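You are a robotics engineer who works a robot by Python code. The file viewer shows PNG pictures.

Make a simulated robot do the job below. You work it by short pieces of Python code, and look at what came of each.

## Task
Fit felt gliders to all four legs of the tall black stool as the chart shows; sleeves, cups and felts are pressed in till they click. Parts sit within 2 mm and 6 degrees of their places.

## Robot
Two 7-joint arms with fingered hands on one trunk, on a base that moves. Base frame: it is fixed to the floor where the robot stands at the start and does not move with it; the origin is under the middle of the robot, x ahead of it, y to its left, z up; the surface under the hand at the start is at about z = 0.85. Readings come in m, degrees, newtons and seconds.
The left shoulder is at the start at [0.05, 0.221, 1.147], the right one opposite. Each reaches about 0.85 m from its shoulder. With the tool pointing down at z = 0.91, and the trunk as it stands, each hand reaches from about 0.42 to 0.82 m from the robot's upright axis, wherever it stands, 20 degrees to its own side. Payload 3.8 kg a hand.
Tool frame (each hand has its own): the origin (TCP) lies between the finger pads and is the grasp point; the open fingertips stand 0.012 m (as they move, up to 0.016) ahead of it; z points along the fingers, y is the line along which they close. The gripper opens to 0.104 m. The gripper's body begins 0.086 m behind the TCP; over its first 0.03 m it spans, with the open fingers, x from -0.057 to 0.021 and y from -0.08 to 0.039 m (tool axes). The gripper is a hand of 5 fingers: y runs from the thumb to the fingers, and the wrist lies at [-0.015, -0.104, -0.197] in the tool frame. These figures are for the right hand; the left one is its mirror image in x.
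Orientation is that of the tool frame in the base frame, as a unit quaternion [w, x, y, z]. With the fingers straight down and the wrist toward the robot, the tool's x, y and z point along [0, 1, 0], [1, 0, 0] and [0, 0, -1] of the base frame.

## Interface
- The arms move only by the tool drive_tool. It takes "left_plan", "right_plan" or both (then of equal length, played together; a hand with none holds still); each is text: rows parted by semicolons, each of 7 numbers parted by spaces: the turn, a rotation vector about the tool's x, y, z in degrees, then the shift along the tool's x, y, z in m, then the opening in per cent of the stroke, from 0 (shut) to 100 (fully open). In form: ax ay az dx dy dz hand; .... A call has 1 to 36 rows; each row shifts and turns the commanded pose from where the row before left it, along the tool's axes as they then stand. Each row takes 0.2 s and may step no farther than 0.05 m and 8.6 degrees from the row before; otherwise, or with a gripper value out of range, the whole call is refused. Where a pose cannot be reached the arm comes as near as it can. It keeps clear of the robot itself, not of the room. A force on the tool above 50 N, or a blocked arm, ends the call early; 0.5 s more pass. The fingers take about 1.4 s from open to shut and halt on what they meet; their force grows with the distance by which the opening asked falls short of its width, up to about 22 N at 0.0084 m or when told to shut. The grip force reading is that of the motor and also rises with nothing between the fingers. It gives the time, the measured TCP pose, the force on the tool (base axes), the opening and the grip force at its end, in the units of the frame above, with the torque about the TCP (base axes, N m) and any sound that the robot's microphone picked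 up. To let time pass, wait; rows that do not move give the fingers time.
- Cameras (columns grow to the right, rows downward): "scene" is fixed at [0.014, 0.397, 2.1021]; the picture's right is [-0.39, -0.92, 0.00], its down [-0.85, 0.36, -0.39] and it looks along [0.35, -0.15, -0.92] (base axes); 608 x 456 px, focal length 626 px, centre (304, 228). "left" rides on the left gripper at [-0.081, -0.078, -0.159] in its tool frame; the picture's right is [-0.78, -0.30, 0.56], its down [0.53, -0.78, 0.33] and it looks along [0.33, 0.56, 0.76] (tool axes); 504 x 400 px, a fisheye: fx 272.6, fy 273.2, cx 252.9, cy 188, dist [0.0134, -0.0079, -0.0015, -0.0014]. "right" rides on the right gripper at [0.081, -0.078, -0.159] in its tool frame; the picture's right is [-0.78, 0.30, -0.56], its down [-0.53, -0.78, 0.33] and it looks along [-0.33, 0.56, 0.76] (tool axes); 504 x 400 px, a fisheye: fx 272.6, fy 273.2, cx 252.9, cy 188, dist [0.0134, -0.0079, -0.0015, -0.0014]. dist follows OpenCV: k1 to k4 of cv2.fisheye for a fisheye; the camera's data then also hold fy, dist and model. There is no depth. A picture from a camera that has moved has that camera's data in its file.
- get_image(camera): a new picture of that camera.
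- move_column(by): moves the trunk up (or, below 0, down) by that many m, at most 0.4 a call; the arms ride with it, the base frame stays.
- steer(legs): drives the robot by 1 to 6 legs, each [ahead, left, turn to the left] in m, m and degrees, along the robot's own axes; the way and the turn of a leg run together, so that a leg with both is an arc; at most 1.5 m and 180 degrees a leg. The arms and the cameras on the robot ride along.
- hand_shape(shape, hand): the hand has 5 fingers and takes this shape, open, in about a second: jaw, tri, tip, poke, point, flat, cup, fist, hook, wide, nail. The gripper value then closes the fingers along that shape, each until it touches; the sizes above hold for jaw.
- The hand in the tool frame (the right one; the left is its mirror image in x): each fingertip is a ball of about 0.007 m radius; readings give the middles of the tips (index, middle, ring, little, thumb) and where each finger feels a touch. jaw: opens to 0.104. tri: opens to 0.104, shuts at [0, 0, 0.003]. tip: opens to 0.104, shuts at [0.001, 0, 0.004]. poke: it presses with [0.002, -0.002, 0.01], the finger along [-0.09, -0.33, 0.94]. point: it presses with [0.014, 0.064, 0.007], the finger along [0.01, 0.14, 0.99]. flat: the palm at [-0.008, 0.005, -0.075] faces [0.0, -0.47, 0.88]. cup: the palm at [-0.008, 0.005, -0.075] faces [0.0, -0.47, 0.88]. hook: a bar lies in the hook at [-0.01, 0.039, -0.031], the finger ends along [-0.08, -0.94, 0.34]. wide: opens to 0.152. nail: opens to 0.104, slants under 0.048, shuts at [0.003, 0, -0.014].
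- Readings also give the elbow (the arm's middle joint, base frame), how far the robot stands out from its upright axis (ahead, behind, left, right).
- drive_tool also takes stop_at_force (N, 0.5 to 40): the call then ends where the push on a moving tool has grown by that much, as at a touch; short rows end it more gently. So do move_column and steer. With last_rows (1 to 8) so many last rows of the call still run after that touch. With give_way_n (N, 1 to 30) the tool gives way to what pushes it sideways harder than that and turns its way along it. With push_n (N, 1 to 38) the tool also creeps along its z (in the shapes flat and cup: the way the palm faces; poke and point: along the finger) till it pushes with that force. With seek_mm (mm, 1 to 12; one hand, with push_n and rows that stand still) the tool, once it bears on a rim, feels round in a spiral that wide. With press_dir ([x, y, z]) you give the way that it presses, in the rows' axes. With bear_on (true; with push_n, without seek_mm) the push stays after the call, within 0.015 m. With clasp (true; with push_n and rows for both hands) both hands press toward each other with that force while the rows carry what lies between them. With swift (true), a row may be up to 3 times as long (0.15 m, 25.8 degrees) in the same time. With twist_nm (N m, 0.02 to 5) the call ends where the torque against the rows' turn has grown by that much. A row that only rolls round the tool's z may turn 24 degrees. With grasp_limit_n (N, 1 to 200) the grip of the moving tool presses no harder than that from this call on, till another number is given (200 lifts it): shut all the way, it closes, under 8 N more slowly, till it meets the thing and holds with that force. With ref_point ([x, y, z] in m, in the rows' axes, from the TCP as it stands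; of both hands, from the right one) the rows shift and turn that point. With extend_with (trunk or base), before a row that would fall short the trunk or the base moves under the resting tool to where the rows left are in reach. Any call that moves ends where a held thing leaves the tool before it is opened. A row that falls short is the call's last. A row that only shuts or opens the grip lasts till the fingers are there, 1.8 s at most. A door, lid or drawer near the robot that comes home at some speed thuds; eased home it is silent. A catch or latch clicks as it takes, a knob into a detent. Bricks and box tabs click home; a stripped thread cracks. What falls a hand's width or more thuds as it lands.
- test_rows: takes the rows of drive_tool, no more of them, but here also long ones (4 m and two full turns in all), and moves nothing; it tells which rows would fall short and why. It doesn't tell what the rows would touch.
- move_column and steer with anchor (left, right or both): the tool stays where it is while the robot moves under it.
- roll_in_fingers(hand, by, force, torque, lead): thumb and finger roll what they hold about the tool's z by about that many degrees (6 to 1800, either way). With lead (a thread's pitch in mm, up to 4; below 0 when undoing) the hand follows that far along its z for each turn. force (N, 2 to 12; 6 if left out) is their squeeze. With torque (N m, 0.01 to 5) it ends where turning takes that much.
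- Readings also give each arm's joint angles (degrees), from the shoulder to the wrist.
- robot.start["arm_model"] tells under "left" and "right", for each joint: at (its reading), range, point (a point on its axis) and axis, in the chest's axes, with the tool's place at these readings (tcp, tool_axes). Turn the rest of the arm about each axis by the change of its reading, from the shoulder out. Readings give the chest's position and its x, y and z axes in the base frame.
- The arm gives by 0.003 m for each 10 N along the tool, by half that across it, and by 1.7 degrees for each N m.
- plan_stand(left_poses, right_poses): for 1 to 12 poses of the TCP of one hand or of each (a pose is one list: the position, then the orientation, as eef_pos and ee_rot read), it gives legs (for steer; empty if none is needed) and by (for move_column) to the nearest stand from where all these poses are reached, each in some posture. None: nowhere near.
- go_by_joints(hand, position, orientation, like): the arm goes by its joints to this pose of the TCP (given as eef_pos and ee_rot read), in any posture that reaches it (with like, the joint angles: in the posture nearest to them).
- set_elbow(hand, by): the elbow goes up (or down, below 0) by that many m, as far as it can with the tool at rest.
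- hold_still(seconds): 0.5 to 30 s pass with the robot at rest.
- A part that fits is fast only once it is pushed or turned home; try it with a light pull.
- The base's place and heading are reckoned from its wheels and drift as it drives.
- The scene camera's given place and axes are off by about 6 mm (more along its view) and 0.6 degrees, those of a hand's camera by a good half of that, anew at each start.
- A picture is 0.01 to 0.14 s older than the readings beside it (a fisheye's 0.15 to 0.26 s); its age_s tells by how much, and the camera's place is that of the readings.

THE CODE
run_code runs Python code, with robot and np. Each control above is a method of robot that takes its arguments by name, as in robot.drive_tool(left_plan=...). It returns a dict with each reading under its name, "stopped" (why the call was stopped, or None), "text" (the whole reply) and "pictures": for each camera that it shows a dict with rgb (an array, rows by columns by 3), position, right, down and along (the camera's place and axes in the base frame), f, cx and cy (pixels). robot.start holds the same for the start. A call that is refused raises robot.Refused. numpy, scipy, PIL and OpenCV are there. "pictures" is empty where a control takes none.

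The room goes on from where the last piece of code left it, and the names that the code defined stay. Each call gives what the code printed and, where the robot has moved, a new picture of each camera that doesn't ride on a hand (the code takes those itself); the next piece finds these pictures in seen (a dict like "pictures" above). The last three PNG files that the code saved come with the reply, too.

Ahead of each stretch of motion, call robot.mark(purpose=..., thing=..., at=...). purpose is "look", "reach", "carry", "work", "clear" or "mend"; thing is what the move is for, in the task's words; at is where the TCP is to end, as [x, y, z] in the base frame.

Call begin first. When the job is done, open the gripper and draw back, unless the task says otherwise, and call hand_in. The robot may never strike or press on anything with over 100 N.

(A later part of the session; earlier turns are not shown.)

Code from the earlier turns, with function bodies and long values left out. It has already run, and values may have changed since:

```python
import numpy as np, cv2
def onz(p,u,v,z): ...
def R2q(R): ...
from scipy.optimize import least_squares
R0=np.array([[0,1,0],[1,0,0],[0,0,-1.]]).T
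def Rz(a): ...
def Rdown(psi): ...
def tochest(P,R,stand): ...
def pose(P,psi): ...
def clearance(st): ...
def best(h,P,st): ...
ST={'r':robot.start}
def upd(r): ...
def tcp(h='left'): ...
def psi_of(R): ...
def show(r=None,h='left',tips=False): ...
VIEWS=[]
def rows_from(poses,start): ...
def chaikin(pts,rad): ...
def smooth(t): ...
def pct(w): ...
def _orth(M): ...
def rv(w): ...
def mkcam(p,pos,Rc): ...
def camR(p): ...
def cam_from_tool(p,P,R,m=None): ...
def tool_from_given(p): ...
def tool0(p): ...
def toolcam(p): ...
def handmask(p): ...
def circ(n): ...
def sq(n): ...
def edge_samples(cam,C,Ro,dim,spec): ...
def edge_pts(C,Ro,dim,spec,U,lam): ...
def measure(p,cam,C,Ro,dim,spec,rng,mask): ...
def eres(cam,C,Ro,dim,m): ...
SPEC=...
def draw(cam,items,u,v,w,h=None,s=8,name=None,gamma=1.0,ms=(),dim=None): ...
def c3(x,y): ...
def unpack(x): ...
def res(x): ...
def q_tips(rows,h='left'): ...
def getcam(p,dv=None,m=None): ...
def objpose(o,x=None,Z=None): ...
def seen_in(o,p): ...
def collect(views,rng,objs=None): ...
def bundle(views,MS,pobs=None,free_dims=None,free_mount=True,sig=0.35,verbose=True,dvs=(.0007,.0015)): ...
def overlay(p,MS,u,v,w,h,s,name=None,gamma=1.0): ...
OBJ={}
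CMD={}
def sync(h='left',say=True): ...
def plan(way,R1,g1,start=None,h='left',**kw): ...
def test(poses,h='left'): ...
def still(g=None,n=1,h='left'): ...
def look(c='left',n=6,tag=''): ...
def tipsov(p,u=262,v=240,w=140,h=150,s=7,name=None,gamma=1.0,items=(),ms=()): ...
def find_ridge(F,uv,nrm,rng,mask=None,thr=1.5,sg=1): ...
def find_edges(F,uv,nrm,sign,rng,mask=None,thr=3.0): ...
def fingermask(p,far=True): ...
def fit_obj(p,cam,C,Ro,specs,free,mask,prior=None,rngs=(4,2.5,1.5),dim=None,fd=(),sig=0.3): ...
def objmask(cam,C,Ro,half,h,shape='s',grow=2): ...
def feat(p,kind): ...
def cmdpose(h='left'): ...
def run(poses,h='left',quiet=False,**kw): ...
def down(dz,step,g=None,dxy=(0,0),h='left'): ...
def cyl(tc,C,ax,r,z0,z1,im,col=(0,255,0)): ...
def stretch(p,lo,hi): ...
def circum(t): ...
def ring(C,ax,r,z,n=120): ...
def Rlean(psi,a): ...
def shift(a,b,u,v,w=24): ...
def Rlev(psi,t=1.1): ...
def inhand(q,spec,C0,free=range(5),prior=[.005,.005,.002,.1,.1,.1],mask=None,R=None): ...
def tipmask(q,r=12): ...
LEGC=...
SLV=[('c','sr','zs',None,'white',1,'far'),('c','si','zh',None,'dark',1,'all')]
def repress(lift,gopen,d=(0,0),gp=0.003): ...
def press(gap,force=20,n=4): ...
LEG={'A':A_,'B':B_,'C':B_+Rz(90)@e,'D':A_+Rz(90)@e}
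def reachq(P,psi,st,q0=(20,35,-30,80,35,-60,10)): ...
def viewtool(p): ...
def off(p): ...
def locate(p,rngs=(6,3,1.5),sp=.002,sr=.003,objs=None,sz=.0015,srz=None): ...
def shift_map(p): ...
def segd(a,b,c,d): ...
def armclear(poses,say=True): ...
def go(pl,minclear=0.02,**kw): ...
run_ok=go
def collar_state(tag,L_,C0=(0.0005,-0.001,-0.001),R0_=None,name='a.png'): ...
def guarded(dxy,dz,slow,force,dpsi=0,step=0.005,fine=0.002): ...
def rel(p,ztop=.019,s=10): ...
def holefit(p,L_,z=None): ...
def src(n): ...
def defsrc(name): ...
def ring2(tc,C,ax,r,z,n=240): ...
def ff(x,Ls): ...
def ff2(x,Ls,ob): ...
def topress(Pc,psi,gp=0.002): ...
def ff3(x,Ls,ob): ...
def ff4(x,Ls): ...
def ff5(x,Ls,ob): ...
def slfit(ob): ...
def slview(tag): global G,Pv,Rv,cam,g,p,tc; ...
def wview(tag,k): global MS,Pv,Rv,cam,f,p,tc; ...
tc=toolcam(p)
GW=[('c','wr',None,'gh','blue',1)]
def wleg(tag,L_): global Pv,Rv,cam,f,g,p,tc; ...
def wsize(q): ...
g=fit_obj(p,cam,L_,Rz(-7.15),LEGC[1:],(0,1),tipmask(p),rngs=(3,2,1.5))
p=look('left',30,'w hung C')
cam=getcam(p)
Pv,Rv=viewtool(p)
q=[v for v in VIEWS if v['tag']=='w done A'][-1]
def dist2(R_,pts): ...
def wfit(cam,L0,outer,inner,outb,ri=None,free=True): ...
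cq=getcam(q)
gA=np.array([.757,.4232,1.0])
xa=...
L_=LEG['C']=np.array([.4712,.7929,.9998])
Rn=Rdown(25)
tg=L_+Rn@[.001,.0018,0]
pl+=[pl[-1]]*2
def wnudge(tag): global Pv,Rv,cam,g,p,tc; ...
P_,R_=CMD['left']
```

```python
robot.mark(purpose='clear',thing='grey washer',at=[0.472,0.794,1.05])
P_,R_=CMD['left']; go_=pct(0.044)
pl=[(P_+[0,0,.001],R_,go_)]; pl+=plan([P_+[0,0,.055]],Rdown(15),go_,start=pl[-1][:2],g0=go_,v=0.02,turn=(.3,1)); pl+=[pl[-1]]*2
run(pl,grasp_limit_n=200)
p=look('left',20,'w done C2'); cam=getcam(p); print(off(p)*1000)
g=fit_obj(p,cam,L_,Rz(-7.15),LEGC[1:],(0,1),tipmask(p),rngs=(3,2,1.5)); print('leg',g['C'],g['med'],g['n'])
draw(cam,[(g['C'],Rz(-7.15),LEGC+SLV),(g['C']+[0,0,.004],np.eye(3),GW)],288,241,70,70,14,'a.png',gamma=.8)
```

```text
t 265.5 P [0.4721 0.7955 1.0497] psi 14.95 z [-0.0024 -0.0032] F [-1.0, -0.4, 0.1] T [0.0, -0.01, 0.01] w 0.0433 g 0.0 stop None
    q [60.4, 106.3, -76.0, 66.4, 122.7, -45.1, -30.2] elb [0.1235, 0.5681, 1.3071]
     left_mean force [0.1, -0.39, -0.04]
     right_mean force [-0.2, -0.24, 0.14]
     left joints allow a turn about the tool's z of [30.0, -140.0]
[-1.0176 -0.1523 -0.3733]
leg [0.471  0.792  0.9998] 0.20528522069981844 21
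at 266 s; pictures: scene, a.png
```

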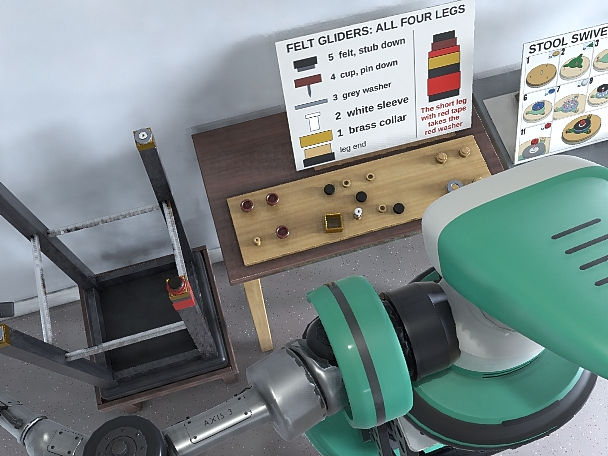

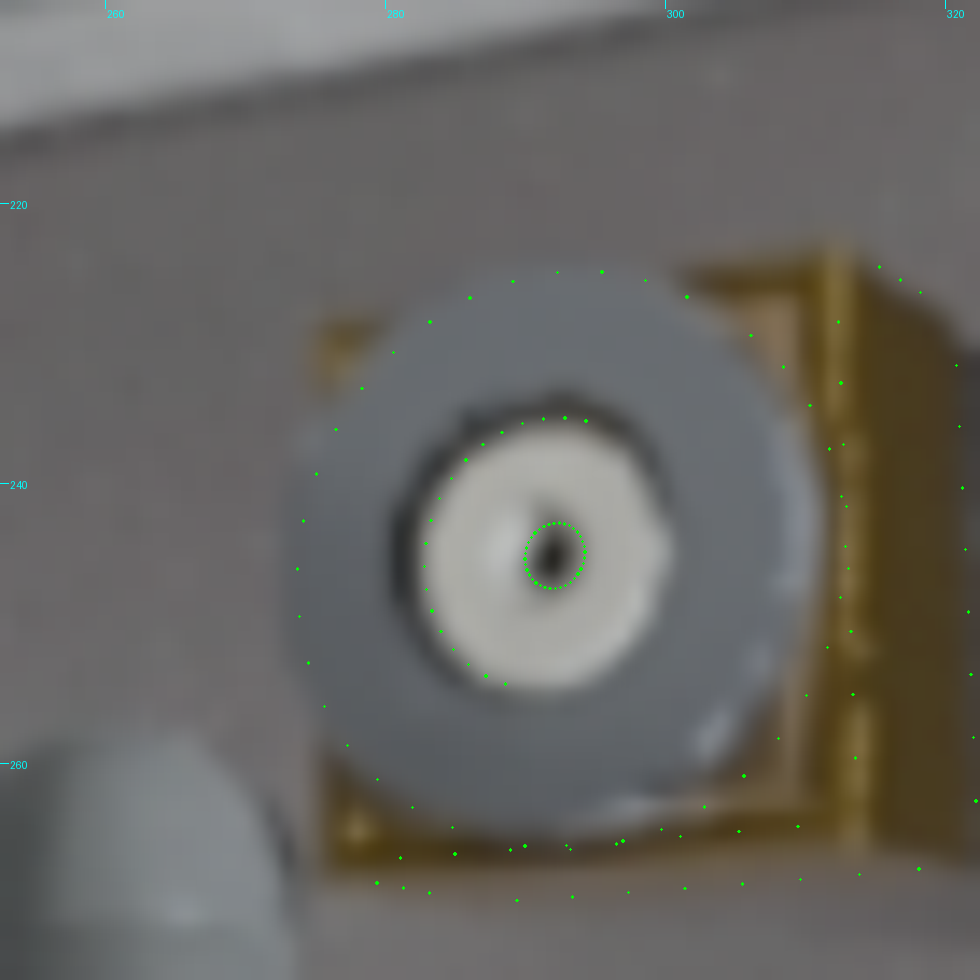

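```python
LEG['C']=np.array([.4712,.7924,.9998])
r=upd(robot.hand_shape(shape='tri',hand='left')); ST['g_left']=100; sync()
C,_=objpose(OBJ['c1']); Rn=Rdown(-8); P_=CMD['left'][0]
robot.mark(purpose='reach',thing='cup',at=[C[0],C[1],0.888])
tg=np.array([C[0],C[1],0.912])-Rn@[0,.001,0]
pl=plan([[P_[0]+.005,P_[1]-.015,1.078],[0.56,0.60,1.085],[C[0],C[1]+.06,1.07],[C[0],C[1],0.99],tg],Rn,pct(0.040),rad=[0.02,0.1,0.06,0.04],turn=(0.1,0.85),grip=(0.0,0.5)); pl+=[pl[-1]]*2
print(len(pl)); run_ok(pl)
p=look('left',10,'over c1'); print(p['P'],off(p)*1000); MS=locate(p); print(off(p)*1000); Pv,Rv=viewtool(p); cam=getcam(p)
f=fit_obj(p,cam,C,np.eye(3),SPEC['c'],(0,1),fingermask(p),rngs=(4,2,1.5)); print(C,f['C'],f['med'],f['n'],'in tool',Rv.T@(f['C']-Pv)*1000)
overlay(p,MS,300,230,330,260,4,'a.png')
```

```text
sync d [ 0.03 -0.28  0.12] [ 0.  0. -0.]
20
   arm clearance (np.float64(0.082), 'B fore', 17) end q [ 36.  69. -57. 118.  35. -55.  53.] elbow [0.25  0.535 1.173]
t 270.7 P [0.5799 0.2774 0.9128] psi -7.87 z [-0.0028  0.0002] F [-0.2, 0.2, -0.6] T [-0.02, -0.03, -0.01] w 0.0397 g 0.0 stop None
    q [36.1, 68.7, -57.2, 118.0, 35.2, -55.3, 53.4] elb [0.2486, 0.5324, 1.1765]
     left_mean force [0.41, 0.29, -0.66]
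     right_mean force [0.26, 0.02, -0.2]
     left joints allow a turn about the tool's z of [200.0, -130.0]
[0.5799 0.2774 0.9128] [-0.4486  0.7295  0.1986]
   locate dv [-0.72  0.93 -2.6 ] [-0.   -0.03  0.14] med px 0.28 ['c1', 'c2', 'c4', 'f1']
[-1.1698  1.6575 -2.4045]
[0.5807 0.277  0.8886] [0.5807 0.277  0.8886] 0.20182570068690095 71 in tool [-1.4827  2.5266 21.0355]
at 271 s; pictures: scene, a.png
```

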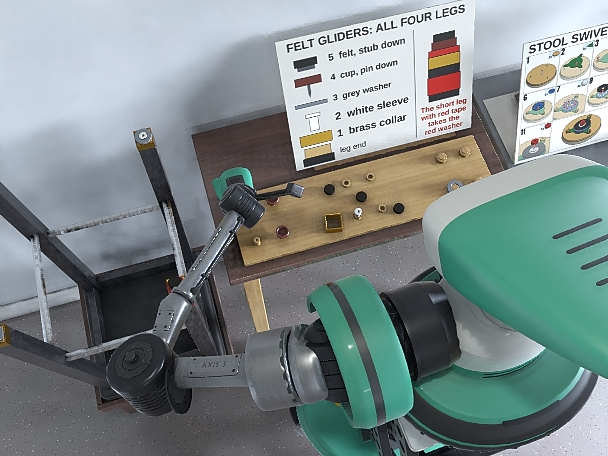

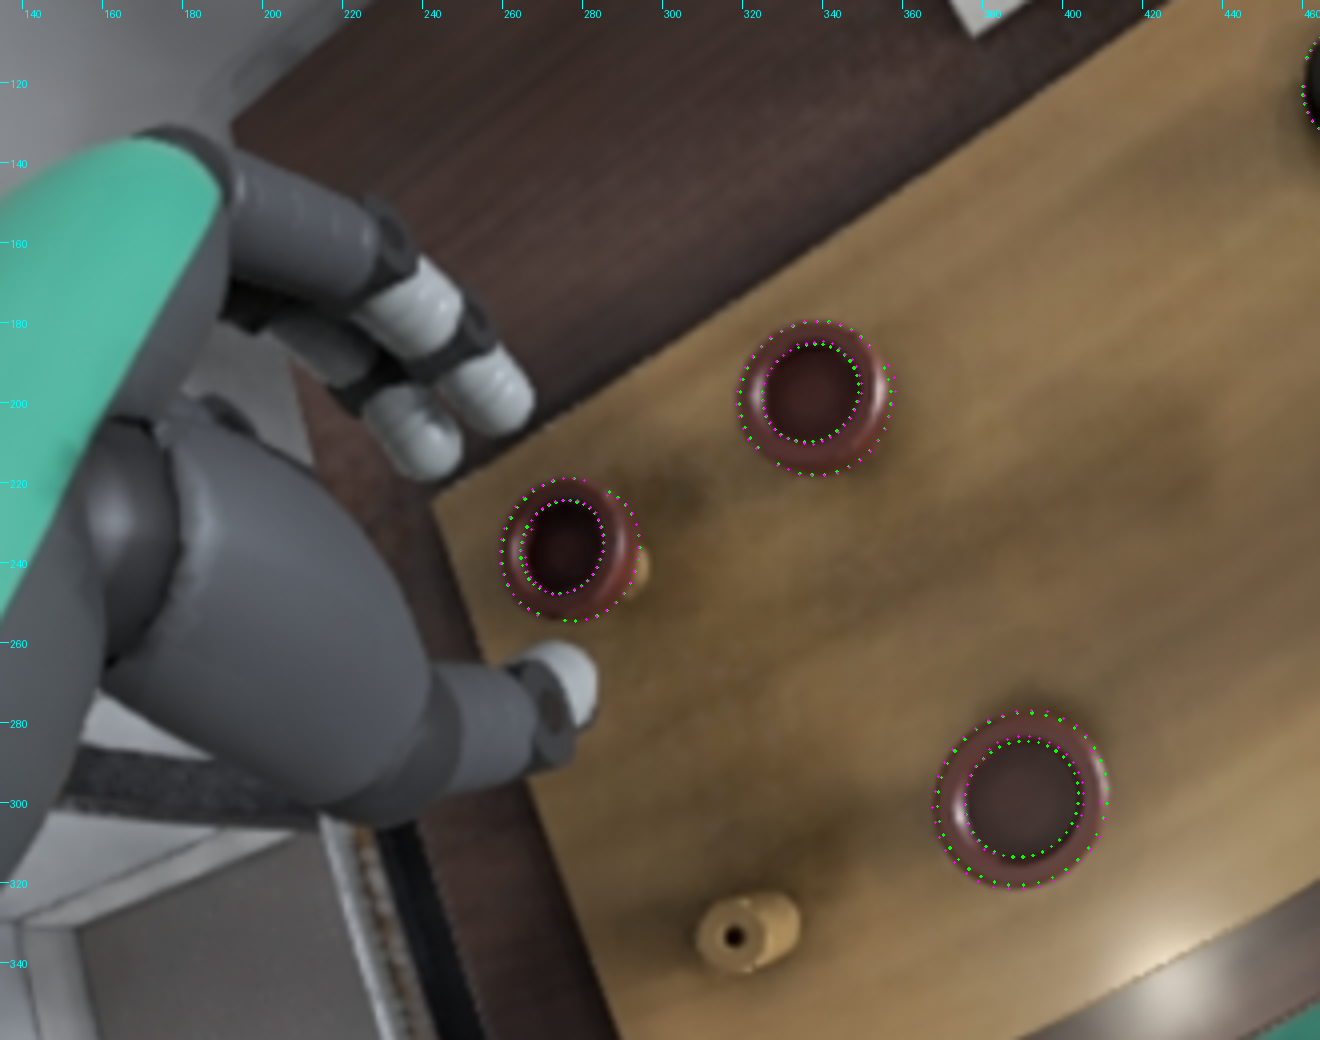

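```python
for t in ('at c3','grip c3','lift c3','cup over B','cup in B'):
    q=[v for v in VIEWS if v['tag']==t][-1]; ff_=fit_obj(q,toolcam(q),np.array([0,.001,-.0005]),R0.T,SPEC['c'],range(5),fingermask(q,False),prior=[.005,.005,.002,.1,.1,.1],rngs=(4,2,1.5)); print(t,(ff_['C']*1000).round(2),np.degrees(ff_['x'][3:5]).round(1),round(ff_['med'],2),ff_['n'],q['P'],(circum(q['tips'][[0,1,4]])[0]*1000).round(1))
Rn=CMD['left'][1]
tv=np.array([C[0],C[1],0.8884])-Rn@[0,.001,0]; tgt=tv-off(p)*[.8,.8,1.15]; print(tv,tgt)
pl=plan([tgt],Rn,pct(0.040),v=0.009); pl+=[pl[-1]]*2
run_ok(pl)
def cview(tag,k):
    global p,cam,tc,Pv,Rv,f,MS
    p=look('left',10,tag); MS=locate(p); Pv,Rv=viewtool(p); cam=getcam(p); tc=toolcam(p); Cw=objpose(OBJ[k])[0]
    sp=SPEC[OBJ[k]['k']]; f=fit_obj(p,cam,Cw,np.eye(3),sp,(0,1),fingermask(p),rngs=(4,2,1.5))
    print(p['P'],off(p)*1000,Pv,'top in tool',(Rv.T@(f['C']-Pv)*1000).round(2),'med %.2f'%f['med'],f['n'],p['tips'][[0,1,4]].tolist())
    tipsov(p,262,238,90,100,8,'a.png',items=[(Rv.T@(f['C']-Pv),Rv.T,sp)],gamma=.8)
cview('at c1','c1')
```

```text
at c3 [ 0.38  0.71 -1.23] [-1.1  0.2] 0.19 70 [0.5016 0.2866 0.8873] [ 0.2 -0.1  3.6]
grip c3 [-0.24 -0.41 -1.91] [-1.1 -1.4] 0.26 61 [0.5013 0.2868 0.8878] [-1.1  0.6  3.3]
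lift c3 [-0.57  0.89 -1.87] [-0.3  2. ] 0.22 61 [0.5007 0.2875 0.9337] [-1.   1.2  3.8]
cup over B [-0.46  0.55 -1.75] [-0.6  3.6] 0.23 55 [0.4273 0.467  1.0427] [-1.8  1.   3.7]
cup in B [-1.01  0.29 -1.21] [-0.6  4.1] 0.17 48 [0.4279 0.4655 1.0146] [-1.2  0.5  3.1]
[0.5797 0.2772 0.8884] [0.5806 0.2758 0.8912]
   arm clearance (np.float64(0.07), 'B fore', 5) end q [ 35.  67. -58. 116.  32. -53.  54.] elbow [0.252 0.53  1.167]
t 272.0 P [0.5809 0.2761 0.8919] psi -7.87 z [-0.0028  0.0002] F [-1.0, 0.7, -0.7] T [0.01, 0.02, -0.02] w 0.0397 g 0.1 stop None
    q [34.7, 66.6, -58.0, 115.3, 32.6, -53.7, 53.8] elb [0.2537, 0.5312, 1.1675]
     left_mean force [-0.13, -0.28, -0.42]
     right_mean force [0.21, -0.1, -0.06]
     left joints allow a turn about the tool's z of [200.0, -130.0]
   locate dv [ 0.26  1.54 -1.71] [-0.01 -0.05  0.16] med px 0.29 ['c1', 'c2', 'c4', 'f1']
[0.5809 0.2761 0.8919] [ 0.2845  1.9913 -1.9437] [0.5809 0.2778 0.8892] top in tool [-0.85 -0.09  0.67] med 0.18 72 [[-0.0081, 0.0268, 0.004], [0.0095, 0.0273, 0.004], [0.0001, -0.0277, 0.0026]]
at 272 s; pictures: scene, a.png
```

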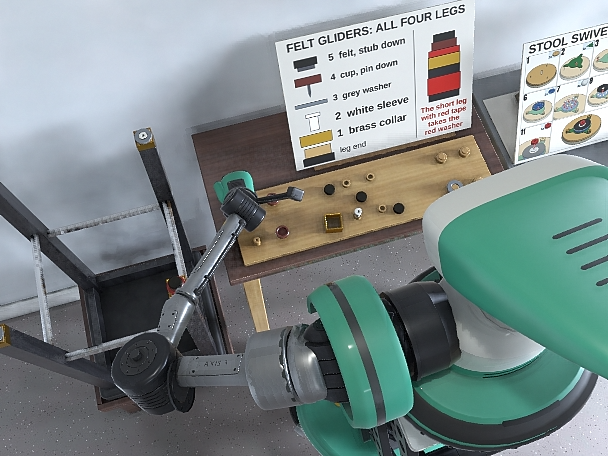

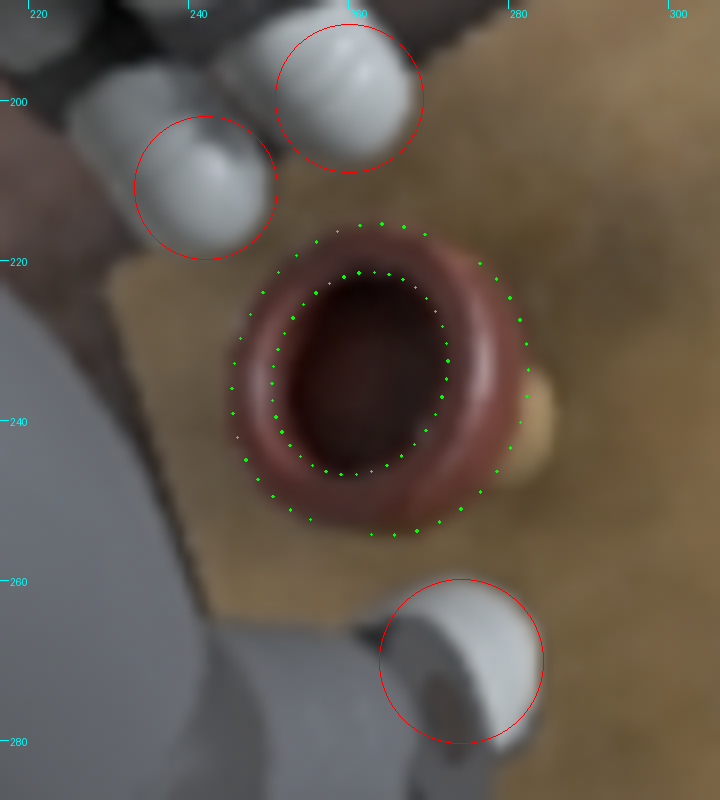

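```python
P_,R_=CMD['left']; P2=P_+[0,0,-.0013]+R_@[-.0006,-.0008,0]
run([(P2,R_,pct(.035)),(P2,R_,0)],grasp_limit_n=10)
run(still(0,n=1)); print(ST['r']['left_fingertips'])
OBJ['c1']['to']=len(VIEWS)-1
def cupfit(q,C0=(0,.001,-.0005)):
    f=fit_obj(q,toolcam(q),np.array(C0),R0.T,SPEC['c'],range(5),fingermask(q,False),prior=[.005,.005,.002,.1,.1,.1],rngs=(4,2,1.5)); print('   cup',(f['C']*1000).round(2),np.degrees(f['x'][3:5]).round(1),round(f['med'],2),f['n'],'G',(circum(q['tips'][[0,1,4]])[0]*1000).round(1)); return f
p=look('left',10,'grip c1'); fc=cupfit(p)
tipsov(p,262,238,80,90,8,'a.png',items=[(fc['C'],fc['R'],SPEC['c'])],gamma=.8)
```

```text
t 273.9 P [0.5804 0.2756 0.8906] psi -7.87 z [-0.0028  0.0002] F [1.5, -0.8, 0.6] T [-0.01, -0.01, 0.01] w 0.0211 g 6.8 stop None
    q [34.5, 66.6, -58.1, 115.4, 32.2, -53.6, 54.1] elb [0.2537, 0.5312, 1.1675]
     left_touch [[-0.0071, 0.0124, 0.004], [0.0064, 0.0132, 0.0051], None, None, [0.0015, -0.0138, 0.003]]
     left joints allow a turn about the tool's z of [200.0, -130.0]
t 274.4 P [0.5805 0.2756 0.8908] psi -7.87 z [-0.0028  0.0002] F [2.3, -0.9, 0.3] T [-0.04, 0.0, -0.02] w 0.021 g 6.9 stop None
    q [34.5, 66.6, -58.1, 115.5, 32.2, -53.6, 54.1] elb [0.2537, 0.5312, 1.1675]
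     left_mean force [1.6, -0.34, 0.21]
     left_touch [[-0.0071, 0.012, 0.0056], [0.0072, 0.0128, 0.0047], None, None, [0.0009, -0.0141, 0.0027]]
     right_mean force [0.16, 0.36, -0.04]
     left joints allow a turn about the tool's z of [200.0, -130.0]
[[-0.0092, 0.0166, 0.0041], [0.009, 0.0168, 0.0036], [0.0257, -0.0059, -0.0641], [0.0359, -0.006, -0.0687], [0.0004, -0.0184, 0.004]]
   cup [ 0.98  0.08 -0.16] [0.9 0.3] 0.2 57 G [0.1 0.3 3.9]
at 274 s; pictures: scene, a.png
```

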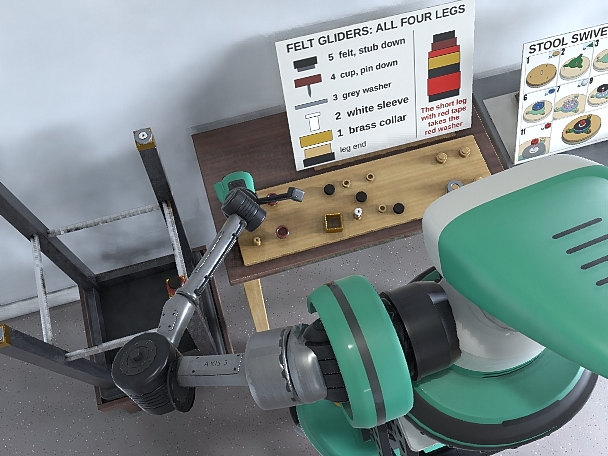

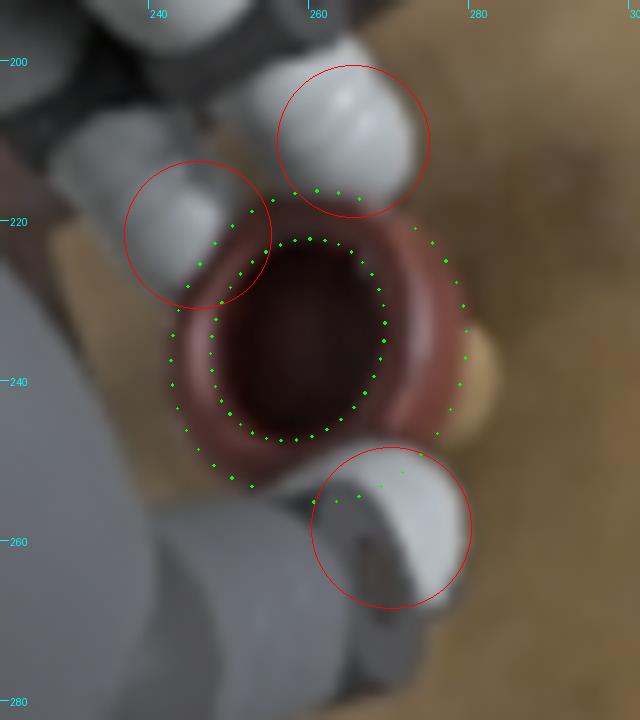

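```python
L_=LEG['C']
robot.mark(purpose='carry',thing='cup',at=[L_[0],L_[1],1.013])
P_,R_=CMD['left']; Rn=Rdown(15)
pl=[(P_+[.0005,0,z],R_,0) for z in (.004,.011,.020,.031)]
tg=np.array([L_[0],L_[1],1.043])-Rn@[.0003,.0003,0]+[.0008,.0004,0]
pl+=plan([[P_[0],P_[1],1.06],[0.56,0.45,1.09],[0.55,0.62,1.09],[tg[0],tg[1],1.085],tg],Rn,0,start=pl[-1][:2],rad=[0.06,0.06,0.1,0.03],turn=(0.1,0.8)); pl+=[pl[-1]]*2
print(len(pl)); run_ok(pl)
def cleg(tag,L_):
    global p,cam,tc,Pv,Rv,fc,g,s_
    p=look('left',14,tag); cam=getcam(p); tc=toolcam(p); Pv,Rv=viewtool(p); print(off(p)*1000,Pv)
    fc=cupfit(p,fc['C']); Cw=Pv+Rv@fc['C']; Rw=Rv@fc['R']; G=Pv+Rv@circum(p['tips'][[0,1,4]])[0]
    mk=fingermask(p)|objmask(tc,fc['C'],fc['R'],.0137,.007,'c',1)
    g=fit_obj(p,cam,L_,Rz(ST.get('yaw',-7.15)),LEGC[1:],(0,1),mk,rngs=(3,2,1.5)); s_=fit_obj(p,cam,g['C'],np.eye(3),SLV[1:],(0,1),mk,rngs=(2,1.5),prior=[.002]*6)
    tip=Cw-Rw[:,2]*.025; print('   leg',g['C'],'med %.2f'%g['med'],g['n'],'sleeve',s_['C'],s_['n'],'| cup',Cw,'G',G,'tilt',np.degrees(Rw[:2,2]).round(1),'pin tip',tip)
    im=draw(cam,[(g['C'],Rz(ST.get('yaw',-7.15)),LEGC[1:]),(s_['C'],np.eye(3),SLV),(Cw,Rw,SPEC['c'])],274,240,84,74,13,gamma=.8); cyl(cam,Cw,-Rw[:,2],.002,.019,.025,im,(0,255,255)); im.save('a.png')
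cleg('cup over C',L_)
```

```text
25
   arm clearance (np.float64(0.072), 'B fore', 0) end q [ 59. 106. -77.  67. 125. -43. -31.] elbow [0.125 0.567 1.31 ]
t 279.6 P [0.4684 0.7928 1.0434] psi 15.11 z [-0.0004  0.0028] F [-0.1, 0.7, -1.2] T [0.0, -0.01, -0.01] w 0.0187 g 7.3 stop None
    q [60.7, 107.0, -77.8, 68.2, 123.0, -43.1, -30.0] elb [0.1199, 0.5673, 1.3075]
     left_mean force [0.52, 0.17, -0.04]
     left_touch [[-0.0057, 0.0103, 0.0051], [0.0071, 0.0127, 0.0046], None, None, [0.0018, -0.0136, 0.0029]]
     right_mean force [-0.14, -0.03, 0.17]
     left joints allow a turn about the tool's z of [40.0, -140.0]
[-4.0111 -0.1438  0.0072] [0.4678 0.7923 1.043 ]
   cup [ 1.77 -0.9   0.01] [ 3.2 -0.9] 0.23 58 G [ 2.2 -0.4  3.5]
   leg [0.4697 0.7927 0.9998] med 0.22 17 sleeve [0.4702 0.7929 0.9998] 36 | cup [0.4664 0.7938 1.043 ] G [0.4668 0.7943 1.0395] tilt [2.9 1.6] pin tip [0.4652 0.7931 1.018 ]
at 280 s; pictures: scene, a.png
```

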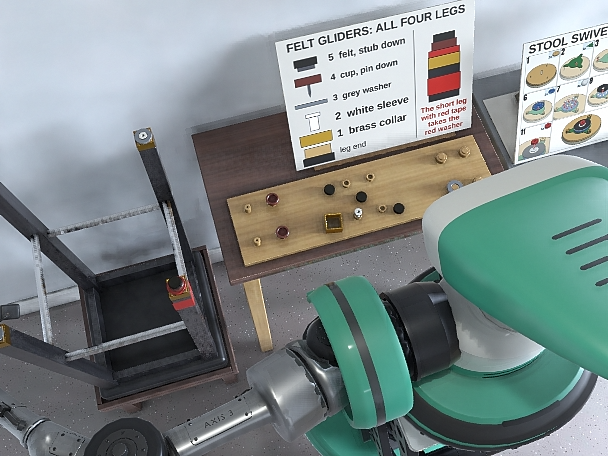

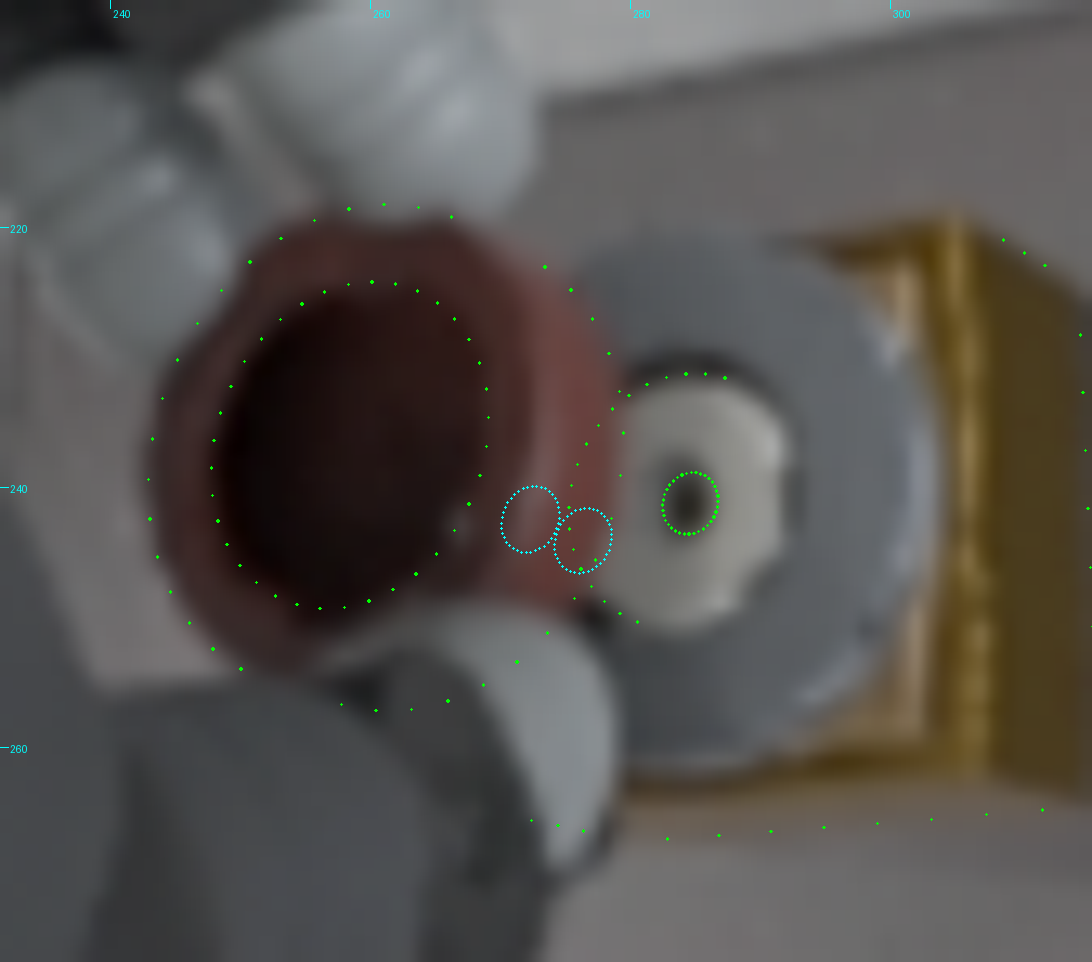

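```python
P_,R_=CMD['left']; d=np.array([.0036,-.0005,0])
run([(P_+d*.6+[0,0,-.002],R_,0),(P_+d+[0,0,-.006],R_,0),(P_+d+[0,0,-.009],R_,0),(P_+d+[0,0,-.010],R_,0),(P_+d+[0,0,-.010],R_,0),(P_+d+[0,0,-.010],R_,0)])
cleg('cup near C',L_)
```

```text
t 280.9 P [0.4755 0.7931 1.0336] psi 15.11 z [-0.0004  0.0028] F [-0.1, 0.9, -0.3] T [-0.01, -0.02, -0.01] w 0.0199 g 6.7 stop None
    q [60.6, 105.5, -78.7, 67.0, 123.4, -42.0, -30.4] elb [0.126, 0.5681, 1.3035]
     left_mean force [0.12, 0.79, 0.04]
     left_touch [[-0.0063, 0.0114, 0.0061], [0.0068, 0.0122, 0.005], None, None, [0.0017, -0.0141, 0.003]]
     right_mean force [-0.14, -0.63, 0.13]
     left joints allow a turn about the tool's z of [40.0, -140.0]
[-0.4931  0.6398 -0.1518] [0.4749 0.7926 1.0328]
   cup [ 1.7  -0.77 -0.23] [4.1 1.5] 0.16 57 G [ 2.2 -0.6  3. ]
   leg [0.4712 0.7926 0.9998] med 0.31 15 sleeve [0.4718 0.793  0.9998] 18 | cup [0.4737 0.794  1.0331] G [0.4738 0.7946 1.0298] tilt [ 4.4 -0.5] pin tip [0.4718 0.7942 1.0082]
at 281 s; pictures: scene, a.png
```

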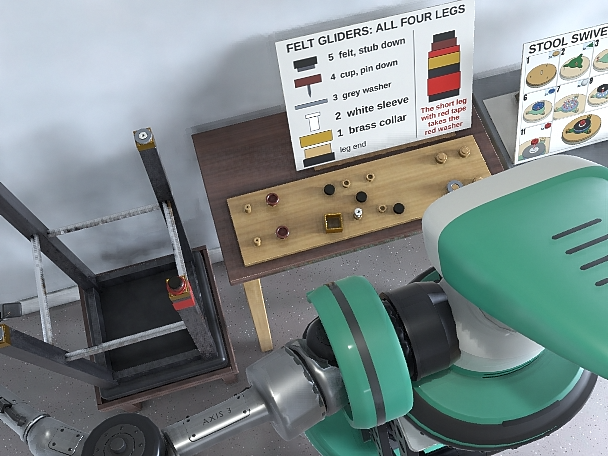

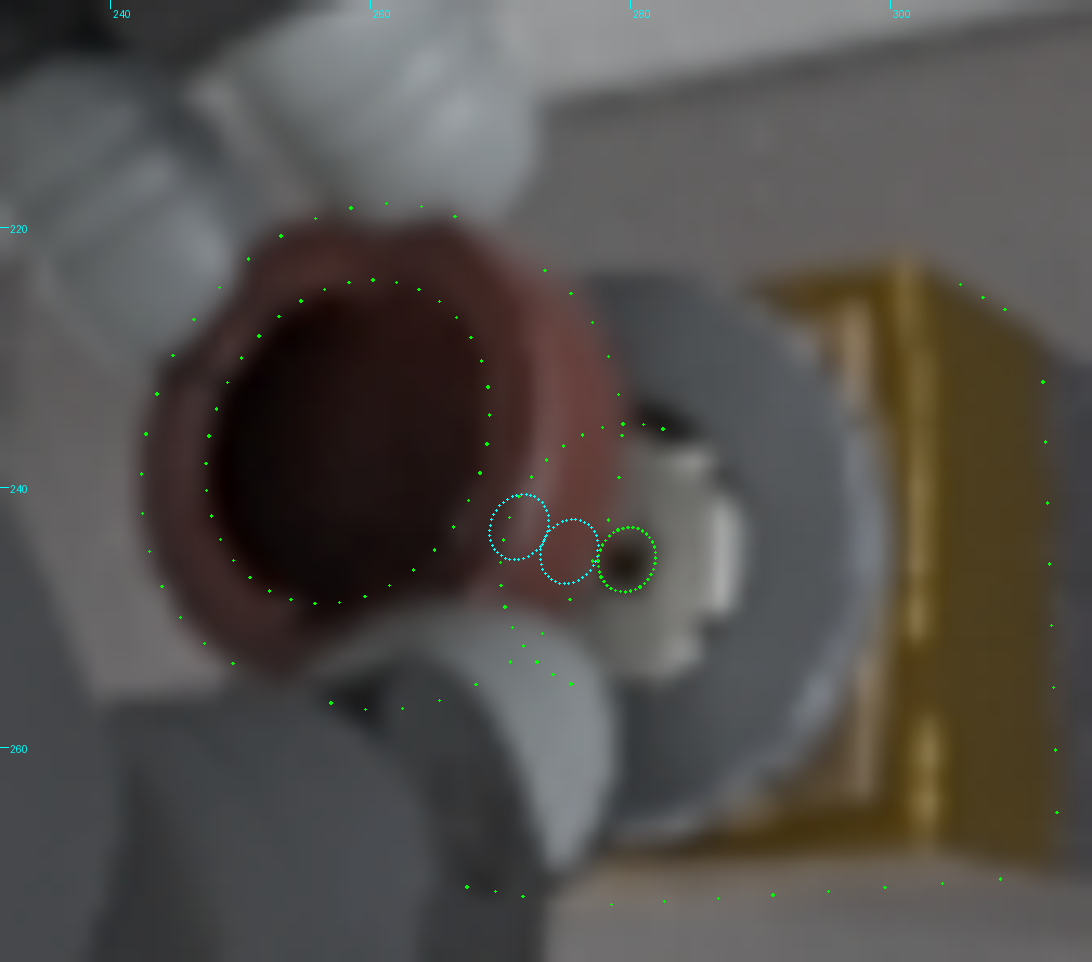

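```python
robot.mark(purpose='work',thing='cup',at=[0.474,0.792,1.012])
guarded((-.0009,-.0012),0.024,0.006,4.5,step=0.003)
cleg('cup in C',L_)
```

```text
t 283.4 P [0.4745 0.791  1.0157] psi 15.11 z [-0.0004  0.0028] F [-1.9, -1.4, 2.1] T [-0.01, 0.04, -0.01] w 0.0197 g 10.0 stop stopped in row 10 (left hand): the force on the tool changed by as much as was asked; the commanded pose now lies on the row's line, as far along as the tool got
    q [60.7, 104.6, -81.6, 66.7, 125.4, -39.6, -31.9] elb [0.1304, 0.5688, 1.2997]
     left_touch [[-0.0062, 0.0099, 0.005], [0.0073, 0.0108, 0.0044], None, None, [0.0006, -0.0149, 0.0034]]
     left joints allow a turn about the tool's z of [40.0, -140.0]
     stopped in row 10 (left hand) the force on the tool changed by as much as was asked; the commanded pose now lies on the row's line, as far along as the tool got
   sync d [-0.1   0.31  6.38] [ 0.    0.   -0.03]
   cmd [0.4744 0.791  1.0154]
[-0.7651 -0.6683 -0.2919] [0.4736 0.7904 1.0151]
   cup [ 1.67 -1.68 -0.57] [2.8 0.8] 0.21 58 G [ 2.4 -1.3  3.6]
Traceback (most recent call last):
  File "code160", line 3, in <module>
    cleg('cup in C',L_)
    ~~~~^^^^^^^^^^^^^^^
  File "code158", line 14, in cleg
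    tip=Cw-Rw[:,2]*.025; print('   leg',g['C'],'med %.2f'%g['med'],g['n'],'sleeve',s_['C'],s_['n'],'| cup',Cw,'G',G,'tilt',np.degrees(Rw[:2,2]).round(1),'pin tip',tip)
                                                                                   ~~^^^^^
TypeError: 'NoneType' object is not subscriptable
at 283 s; pictures: scene
```

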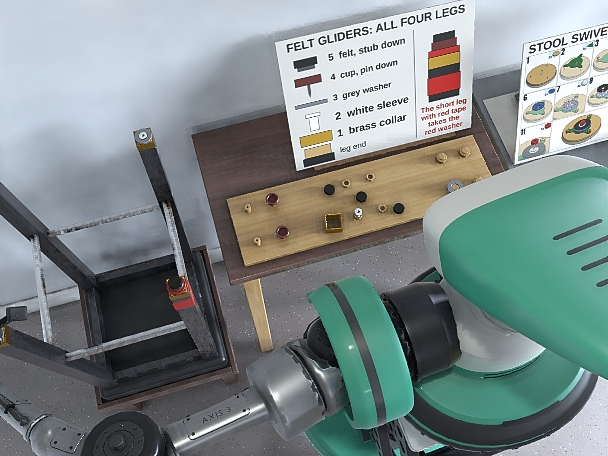

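```python
def cleg(tag,L_,new=True):
    global p,cam,tc,Pv,Rv,fc,g,s_
    if new: p=look('left',14,tag)
    cam=getcam(p); tc=toolcam(p); Pv,Rv=viewtool(p); print(off(p)*1000,Pv)
    fc=cupfit(p,fc['C']); Cw=Pv+Rv@fc['C']; Rw=Rv@fc['R']; G=Pv+Rv@circum(p['tips'][[0,1,4]])[0]
    mk=fingermask(p)|objmask(tc,fc['C'],fc['R'],.0137,.007,'c',1)
    g=fit_obj(p,cam,L_,Rz(ST.get('yaw',-7.15)),LEGC[1:],(0,1),mk,rngs=(3,2,1.5)); s_=fit_obj(p,cam,g['C'],np.eye(3),SLV[1:],(0,1),mk,rngs=(2,1.5),prior=[.002]*6) or dict(C=g['C'],n=0)
    tip=Cw-Rw[:,2]*.025; print('   leg',g['C'],'med %.2f'%g['med'],g['n'],'sleeve',s_['C'],s_['n'],'| cup',Cw,'G',G,'tilt',np.degrees(Rw[:2,2]).round(1),'pin tip',tip)
    im=draw(cam,[(g['C'],Rz(ST.get('yaw',-7.15)),LEGC[1:]),(s_['C'],np.eye(3),SLV),(Cw,Rw,SPEC['c'])],274,240,84,74,12,gamma=.8); cyl(cam,Cw,-Rw[:,2],.002,.019,.025,im,(0,255,255)); im.save('a.png')
cleg('',L_,new=False)
```

```text
[-0.7651 -0.6683 -0.2919] [0.4736 0.7904 1.0151]
   cup [ 1.57 -1.78 -0.77] [2.8 0.6] 0.21 58 G [ 2.4 -1.3  3.6]
   leg [0.4708 0.7918 0.9998] med 0.13 12 sleeve [0.4708 0.7918 0.9998] 0 | cup [0.4715 0.7914 1.0159] G [0.4717 0.7924 1.0115] tilt [ 3.  -0.1] pin tip [0.4702 0.7914 0.9909]
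at 283 s; pictures: a.png
```

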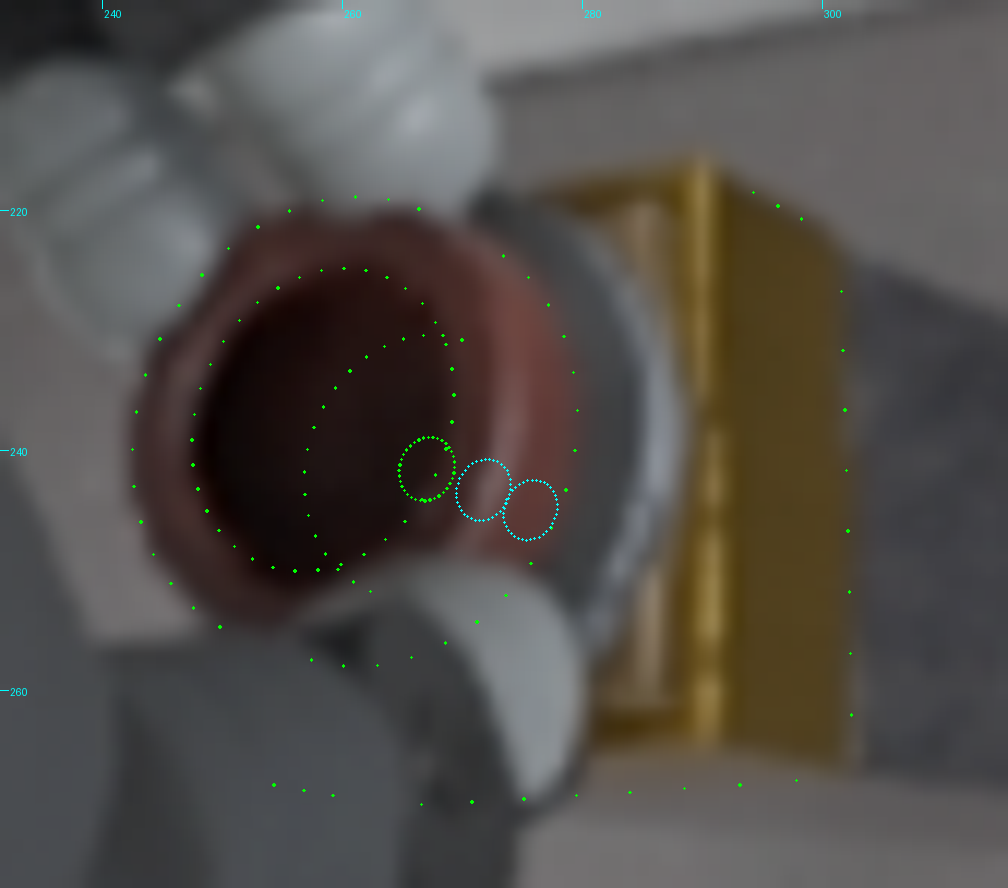

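```python
repress(0.0160,0.034,d=(-.002,.0014),gp=0.0035); print(ST['r']['left_fingertips'])
p=look('left',8,'cup press hover C'); cam=getcam(p); Pv,Rv=viewtool(p); print(off(p)*1000,Pv)
g=fit_obj(p,cam,L_,Rz(-7.15),LEGC[1:],(0,1),fingermask(p),rngs=(3,2,1.5)); print('leg',g['C'],g['med'],g['n'],'in tool',Rv.T@(g['C']-Pv)*1000)
im=tipsov(p,272,240,80,76,11,gamma=.8); cyl(cam,g['C'],[0,0,1],.0137,.0065,.0138,im,(0,255,255)); im.save('a.png')
```

```text
t 287.1 P [0.4729 0.7916 1.0312] psi 15.11 z [-0.0004  0.0028] F [-0.2, 0.4, 0.8] T [0.0, -0.05, 0.02] w 0.004 g 0.0 stop None
    q [60.7, 105.7, -79.4, 67.0, 124.1, -41.7, -31.0] elb [0.1266, 0.5701, 1.3051]
     left joints allow a turn about the tool's z of [40.0, -140.0]
[[-0.0076, 0.0088, 0.0034], [0.0088, 0.0072, 0.0029], [0.0249, -0.0069, -0.0557], [0.0362, -0.0077, -0.0625], [0.0002, -0.0087, 0.0023]]
[-0.0587  0.2511 -1.071 ] [0.4723 0.7927 1.0303]
leg [0.471  0.792  0.9998] 0.27136308311943286 19 in tool [-0.4444 -1.4432 30.5044]
at 287 s; pictures: scene, a.png
```

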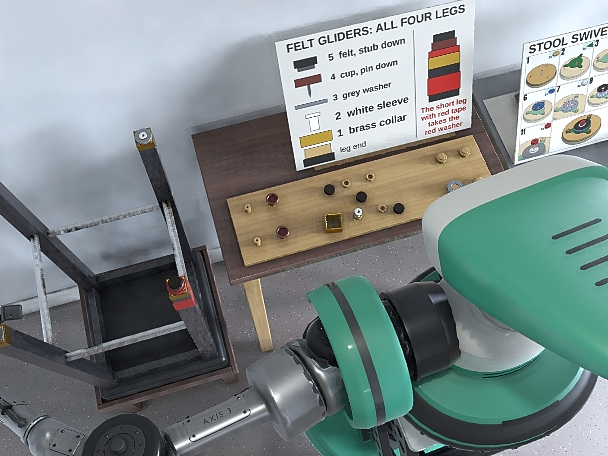

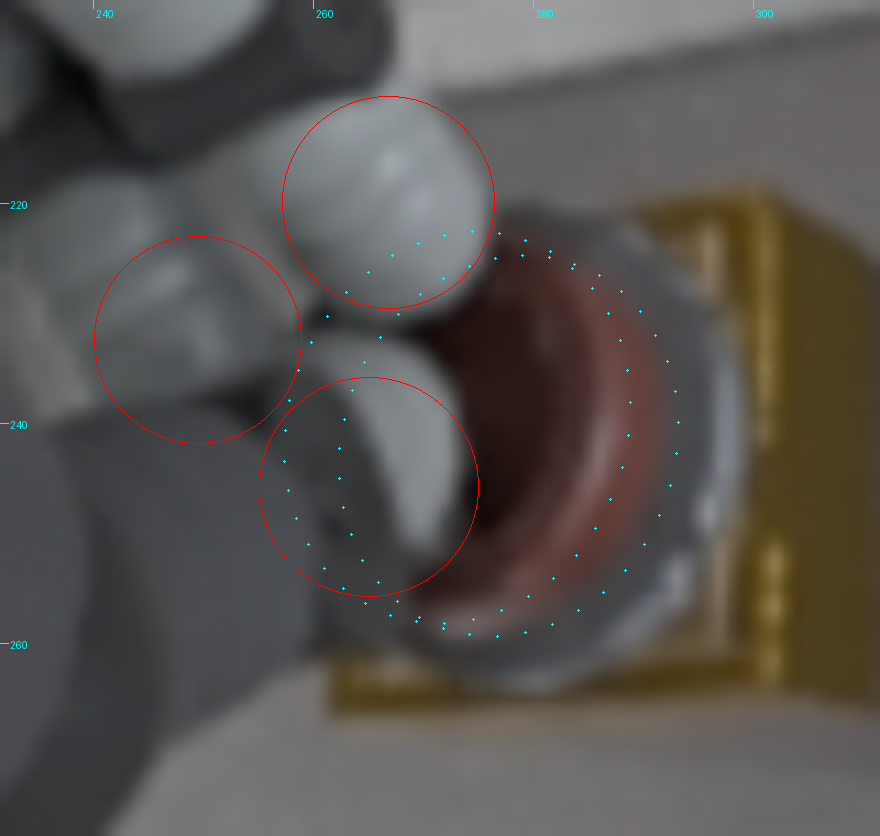

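```python
P_,R_=CMD['left']; g_=ST['g_left']; d=R_@[-.0003,-.0014,0]
r=run([(P_+d+[0,0,-.0025],R_,g_)]+[(P_+d+[0,0,-.004],R_,g_)]*4,push_n=20)
p=look('left',8,'cup pressed C'); print(off(p)*1000,viewtool(p)[0])
```

```text
t 288.3 P [0.4712 0.7925 1.0249] psi 15.27 z [0.0052 0.0036] F [-0.6, -0.6, 19.9] T [-0.15, 0.11, 0.0] w 0.0037 g 0.0 stop None
    q [61.0, 105.3, -81.1, 66.7, 125.6, -40.2, -32.0] elb [0.1261, 0.5673, 1.3031]
     left_mean force [-1.79, -0.27, 17.83]
     left_touch [[-0.0075, 0.0087, 0.0117], None, None, None, [-0.0033, -0.0117, 0.0129]]
     right_mean force [0.19, -0.14, -0.16]
     left joints allow a turn about the tool's z of [40.0, -140.0]
     heard snap
   sync d [  0.18   0.3  -14.5 ] [0. 0. 0.]
   cmd [0.4713 0.7921 1.0129]
[-0.6923  0.2924 11.753 ] [0.4706 0.7924 1.0246]
at 288 s; pictures: scene
```

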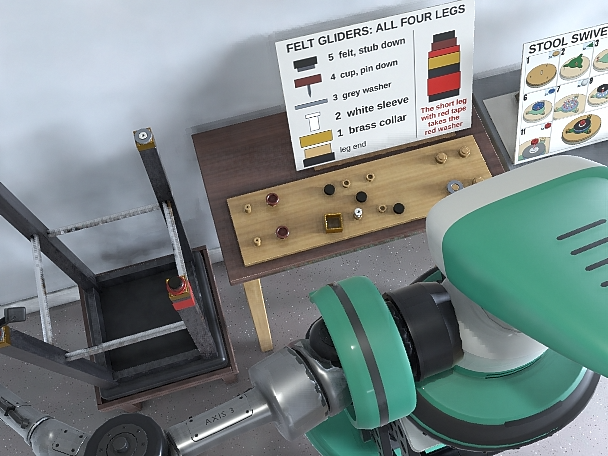

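```python
def liftoff():
    P_,R_=CMD['left']; g=ST['g_left']; return [(P_+[0,0,.008],R_,g),(P_+[0,0,.02],R_,g),(P_+[0,0,.036],R_,g)]
C,_=objpose(OBJ['c2']); Rn=Rdown(-8); P_=CMD['left'][0]
robot.mark(purpose='reach',thing='cup',at=[C[0],C[1],0.888])
tg=np.array([C[0],C[1],0.912])-Rn@[0,.001,0]
pl=liftoff()
pl+=plan([[P_[0]+.005,P_[1]-.015,1.08],[0.56,0.60,1.085],[C[0],C[1]+.08,1.07],[C[0],C[1],0.99],tg],Rn,pct(0.040),start=pl[-1][:2],rad=[0.02,0.1,0.06,0.04],turn=(0.1,0.85),grip=(0.0,0.5)); pl+=[pl[-1]]*2
print(len(pl)); run_ok(pl)
cview('over c2','c2')
```

```text
24
   arm clearance (np.float64(0.078), 'B fore0', 21) end q [ 39.  61. -60. 119.  30. -62.  58.] elbow [0.271 0.509 1.152]
t 293.2 P [0.5725 0.2234 0.9112] psi -8.03 z [-0.0026  0.003 ] F [0.1, -0.3, -0.7] T [-0.02, 0.02, 0.01] w 0.0401 g 0.1 stop None
    q [37.1, 60.1, -58.7, 119.2, 29.2, -63.4, 57.0] elb [0.2723, 0.5118, 1.1483]
     left_mean force [-0.16, -0.04, -0.39]
     right_mean force [-0.05, 0.33, 0.26]
     left joints allow a turn about the tool's z of [210.0, -120.0]
   locate dv [ 0.81  0.2  -2.42] [-0.02 -0.03  0.02] med px 0.25 ['c2', 'c4', 'f1', 'k3']
[0.5725 0.2234 0.9112] [ 0.0693  1.917  -4.2046] [0.5728 0.2235 0.9078] top in tool [-1.98  1.31 19.24] med 0.22 72 [[-0.0086, 0.0269, 0.004], [0.0092, 0.0272, 0.0047], [0.0003, -0.0278, 0.0033]]
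at 293 s; pictures: scene, a.png
```

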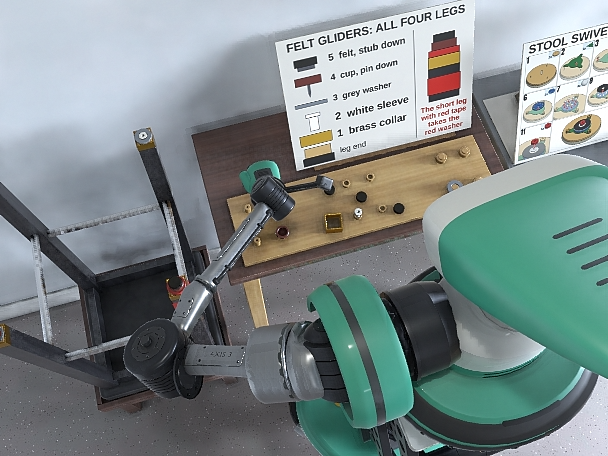

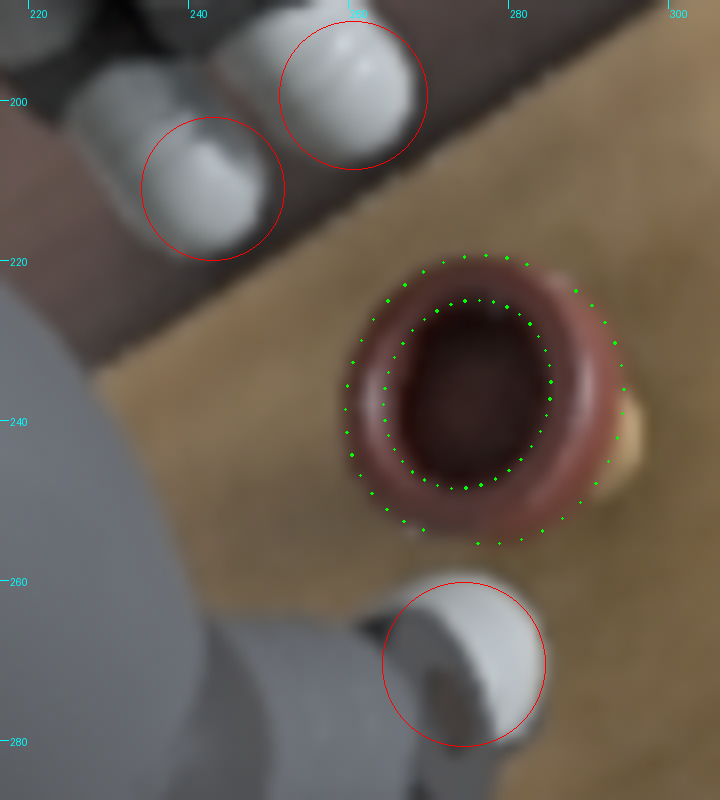

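```python
P_,R_=CMD['left']; tgt=P_+R_@[-.0016,.0005,0]; tgt[2]=0.8906
pl=plan([tgt],R_,pct(0.040),v=0.009); pl+=[pl[-1]]*2
run_ok(pl); cview('at c2','c2')
```

```text
arm clearance (np.float64(0.064), 'B fore0', 3) end q [ 36.  58. -60. 117.  26. -61.  58.] elbow [0.272 0.506 1.137]
t 294.6 P [0.5731 0.2192 0.8904] psi -8.03 z [-0.0028  0.0002] F [-0.4, 0.1, -0.4] T [0.04, -0.02, 0.0] w 0.0401 g 0.0 stop None
    q [37.0, 58.8, -61.3, 116.9, 26.5, -61.2, 58.5] elb [0.2756, 0.508, 1.1404]
     left_mean force [-0.01, -0.32, -0.3]
     right_mean force [-0.17, -0.58, 0.02]
     left joints allow a turn about the tool's z of [210.0, -120.0]
   locate dv [ 1.2   1.15 -2.55] [ 0.   -0.04  0.04] med px 0.24 ['c2', 'c4', 'f1', 'k3']
[0.5731 0.2192 0.8904] [ 0.2143  1.1215 -3.2956] [0.5732 0.2211 0.8873] top in tool [ 0.38  0.51 -1.25] med 0.17 72 [[-0.0086, 0.0269, 0.004], [0.0092, 0.0272, 0.0047], [0.0003, -0.0278, 0.0033]]
at 295 s; pictures: scene, a.png
```

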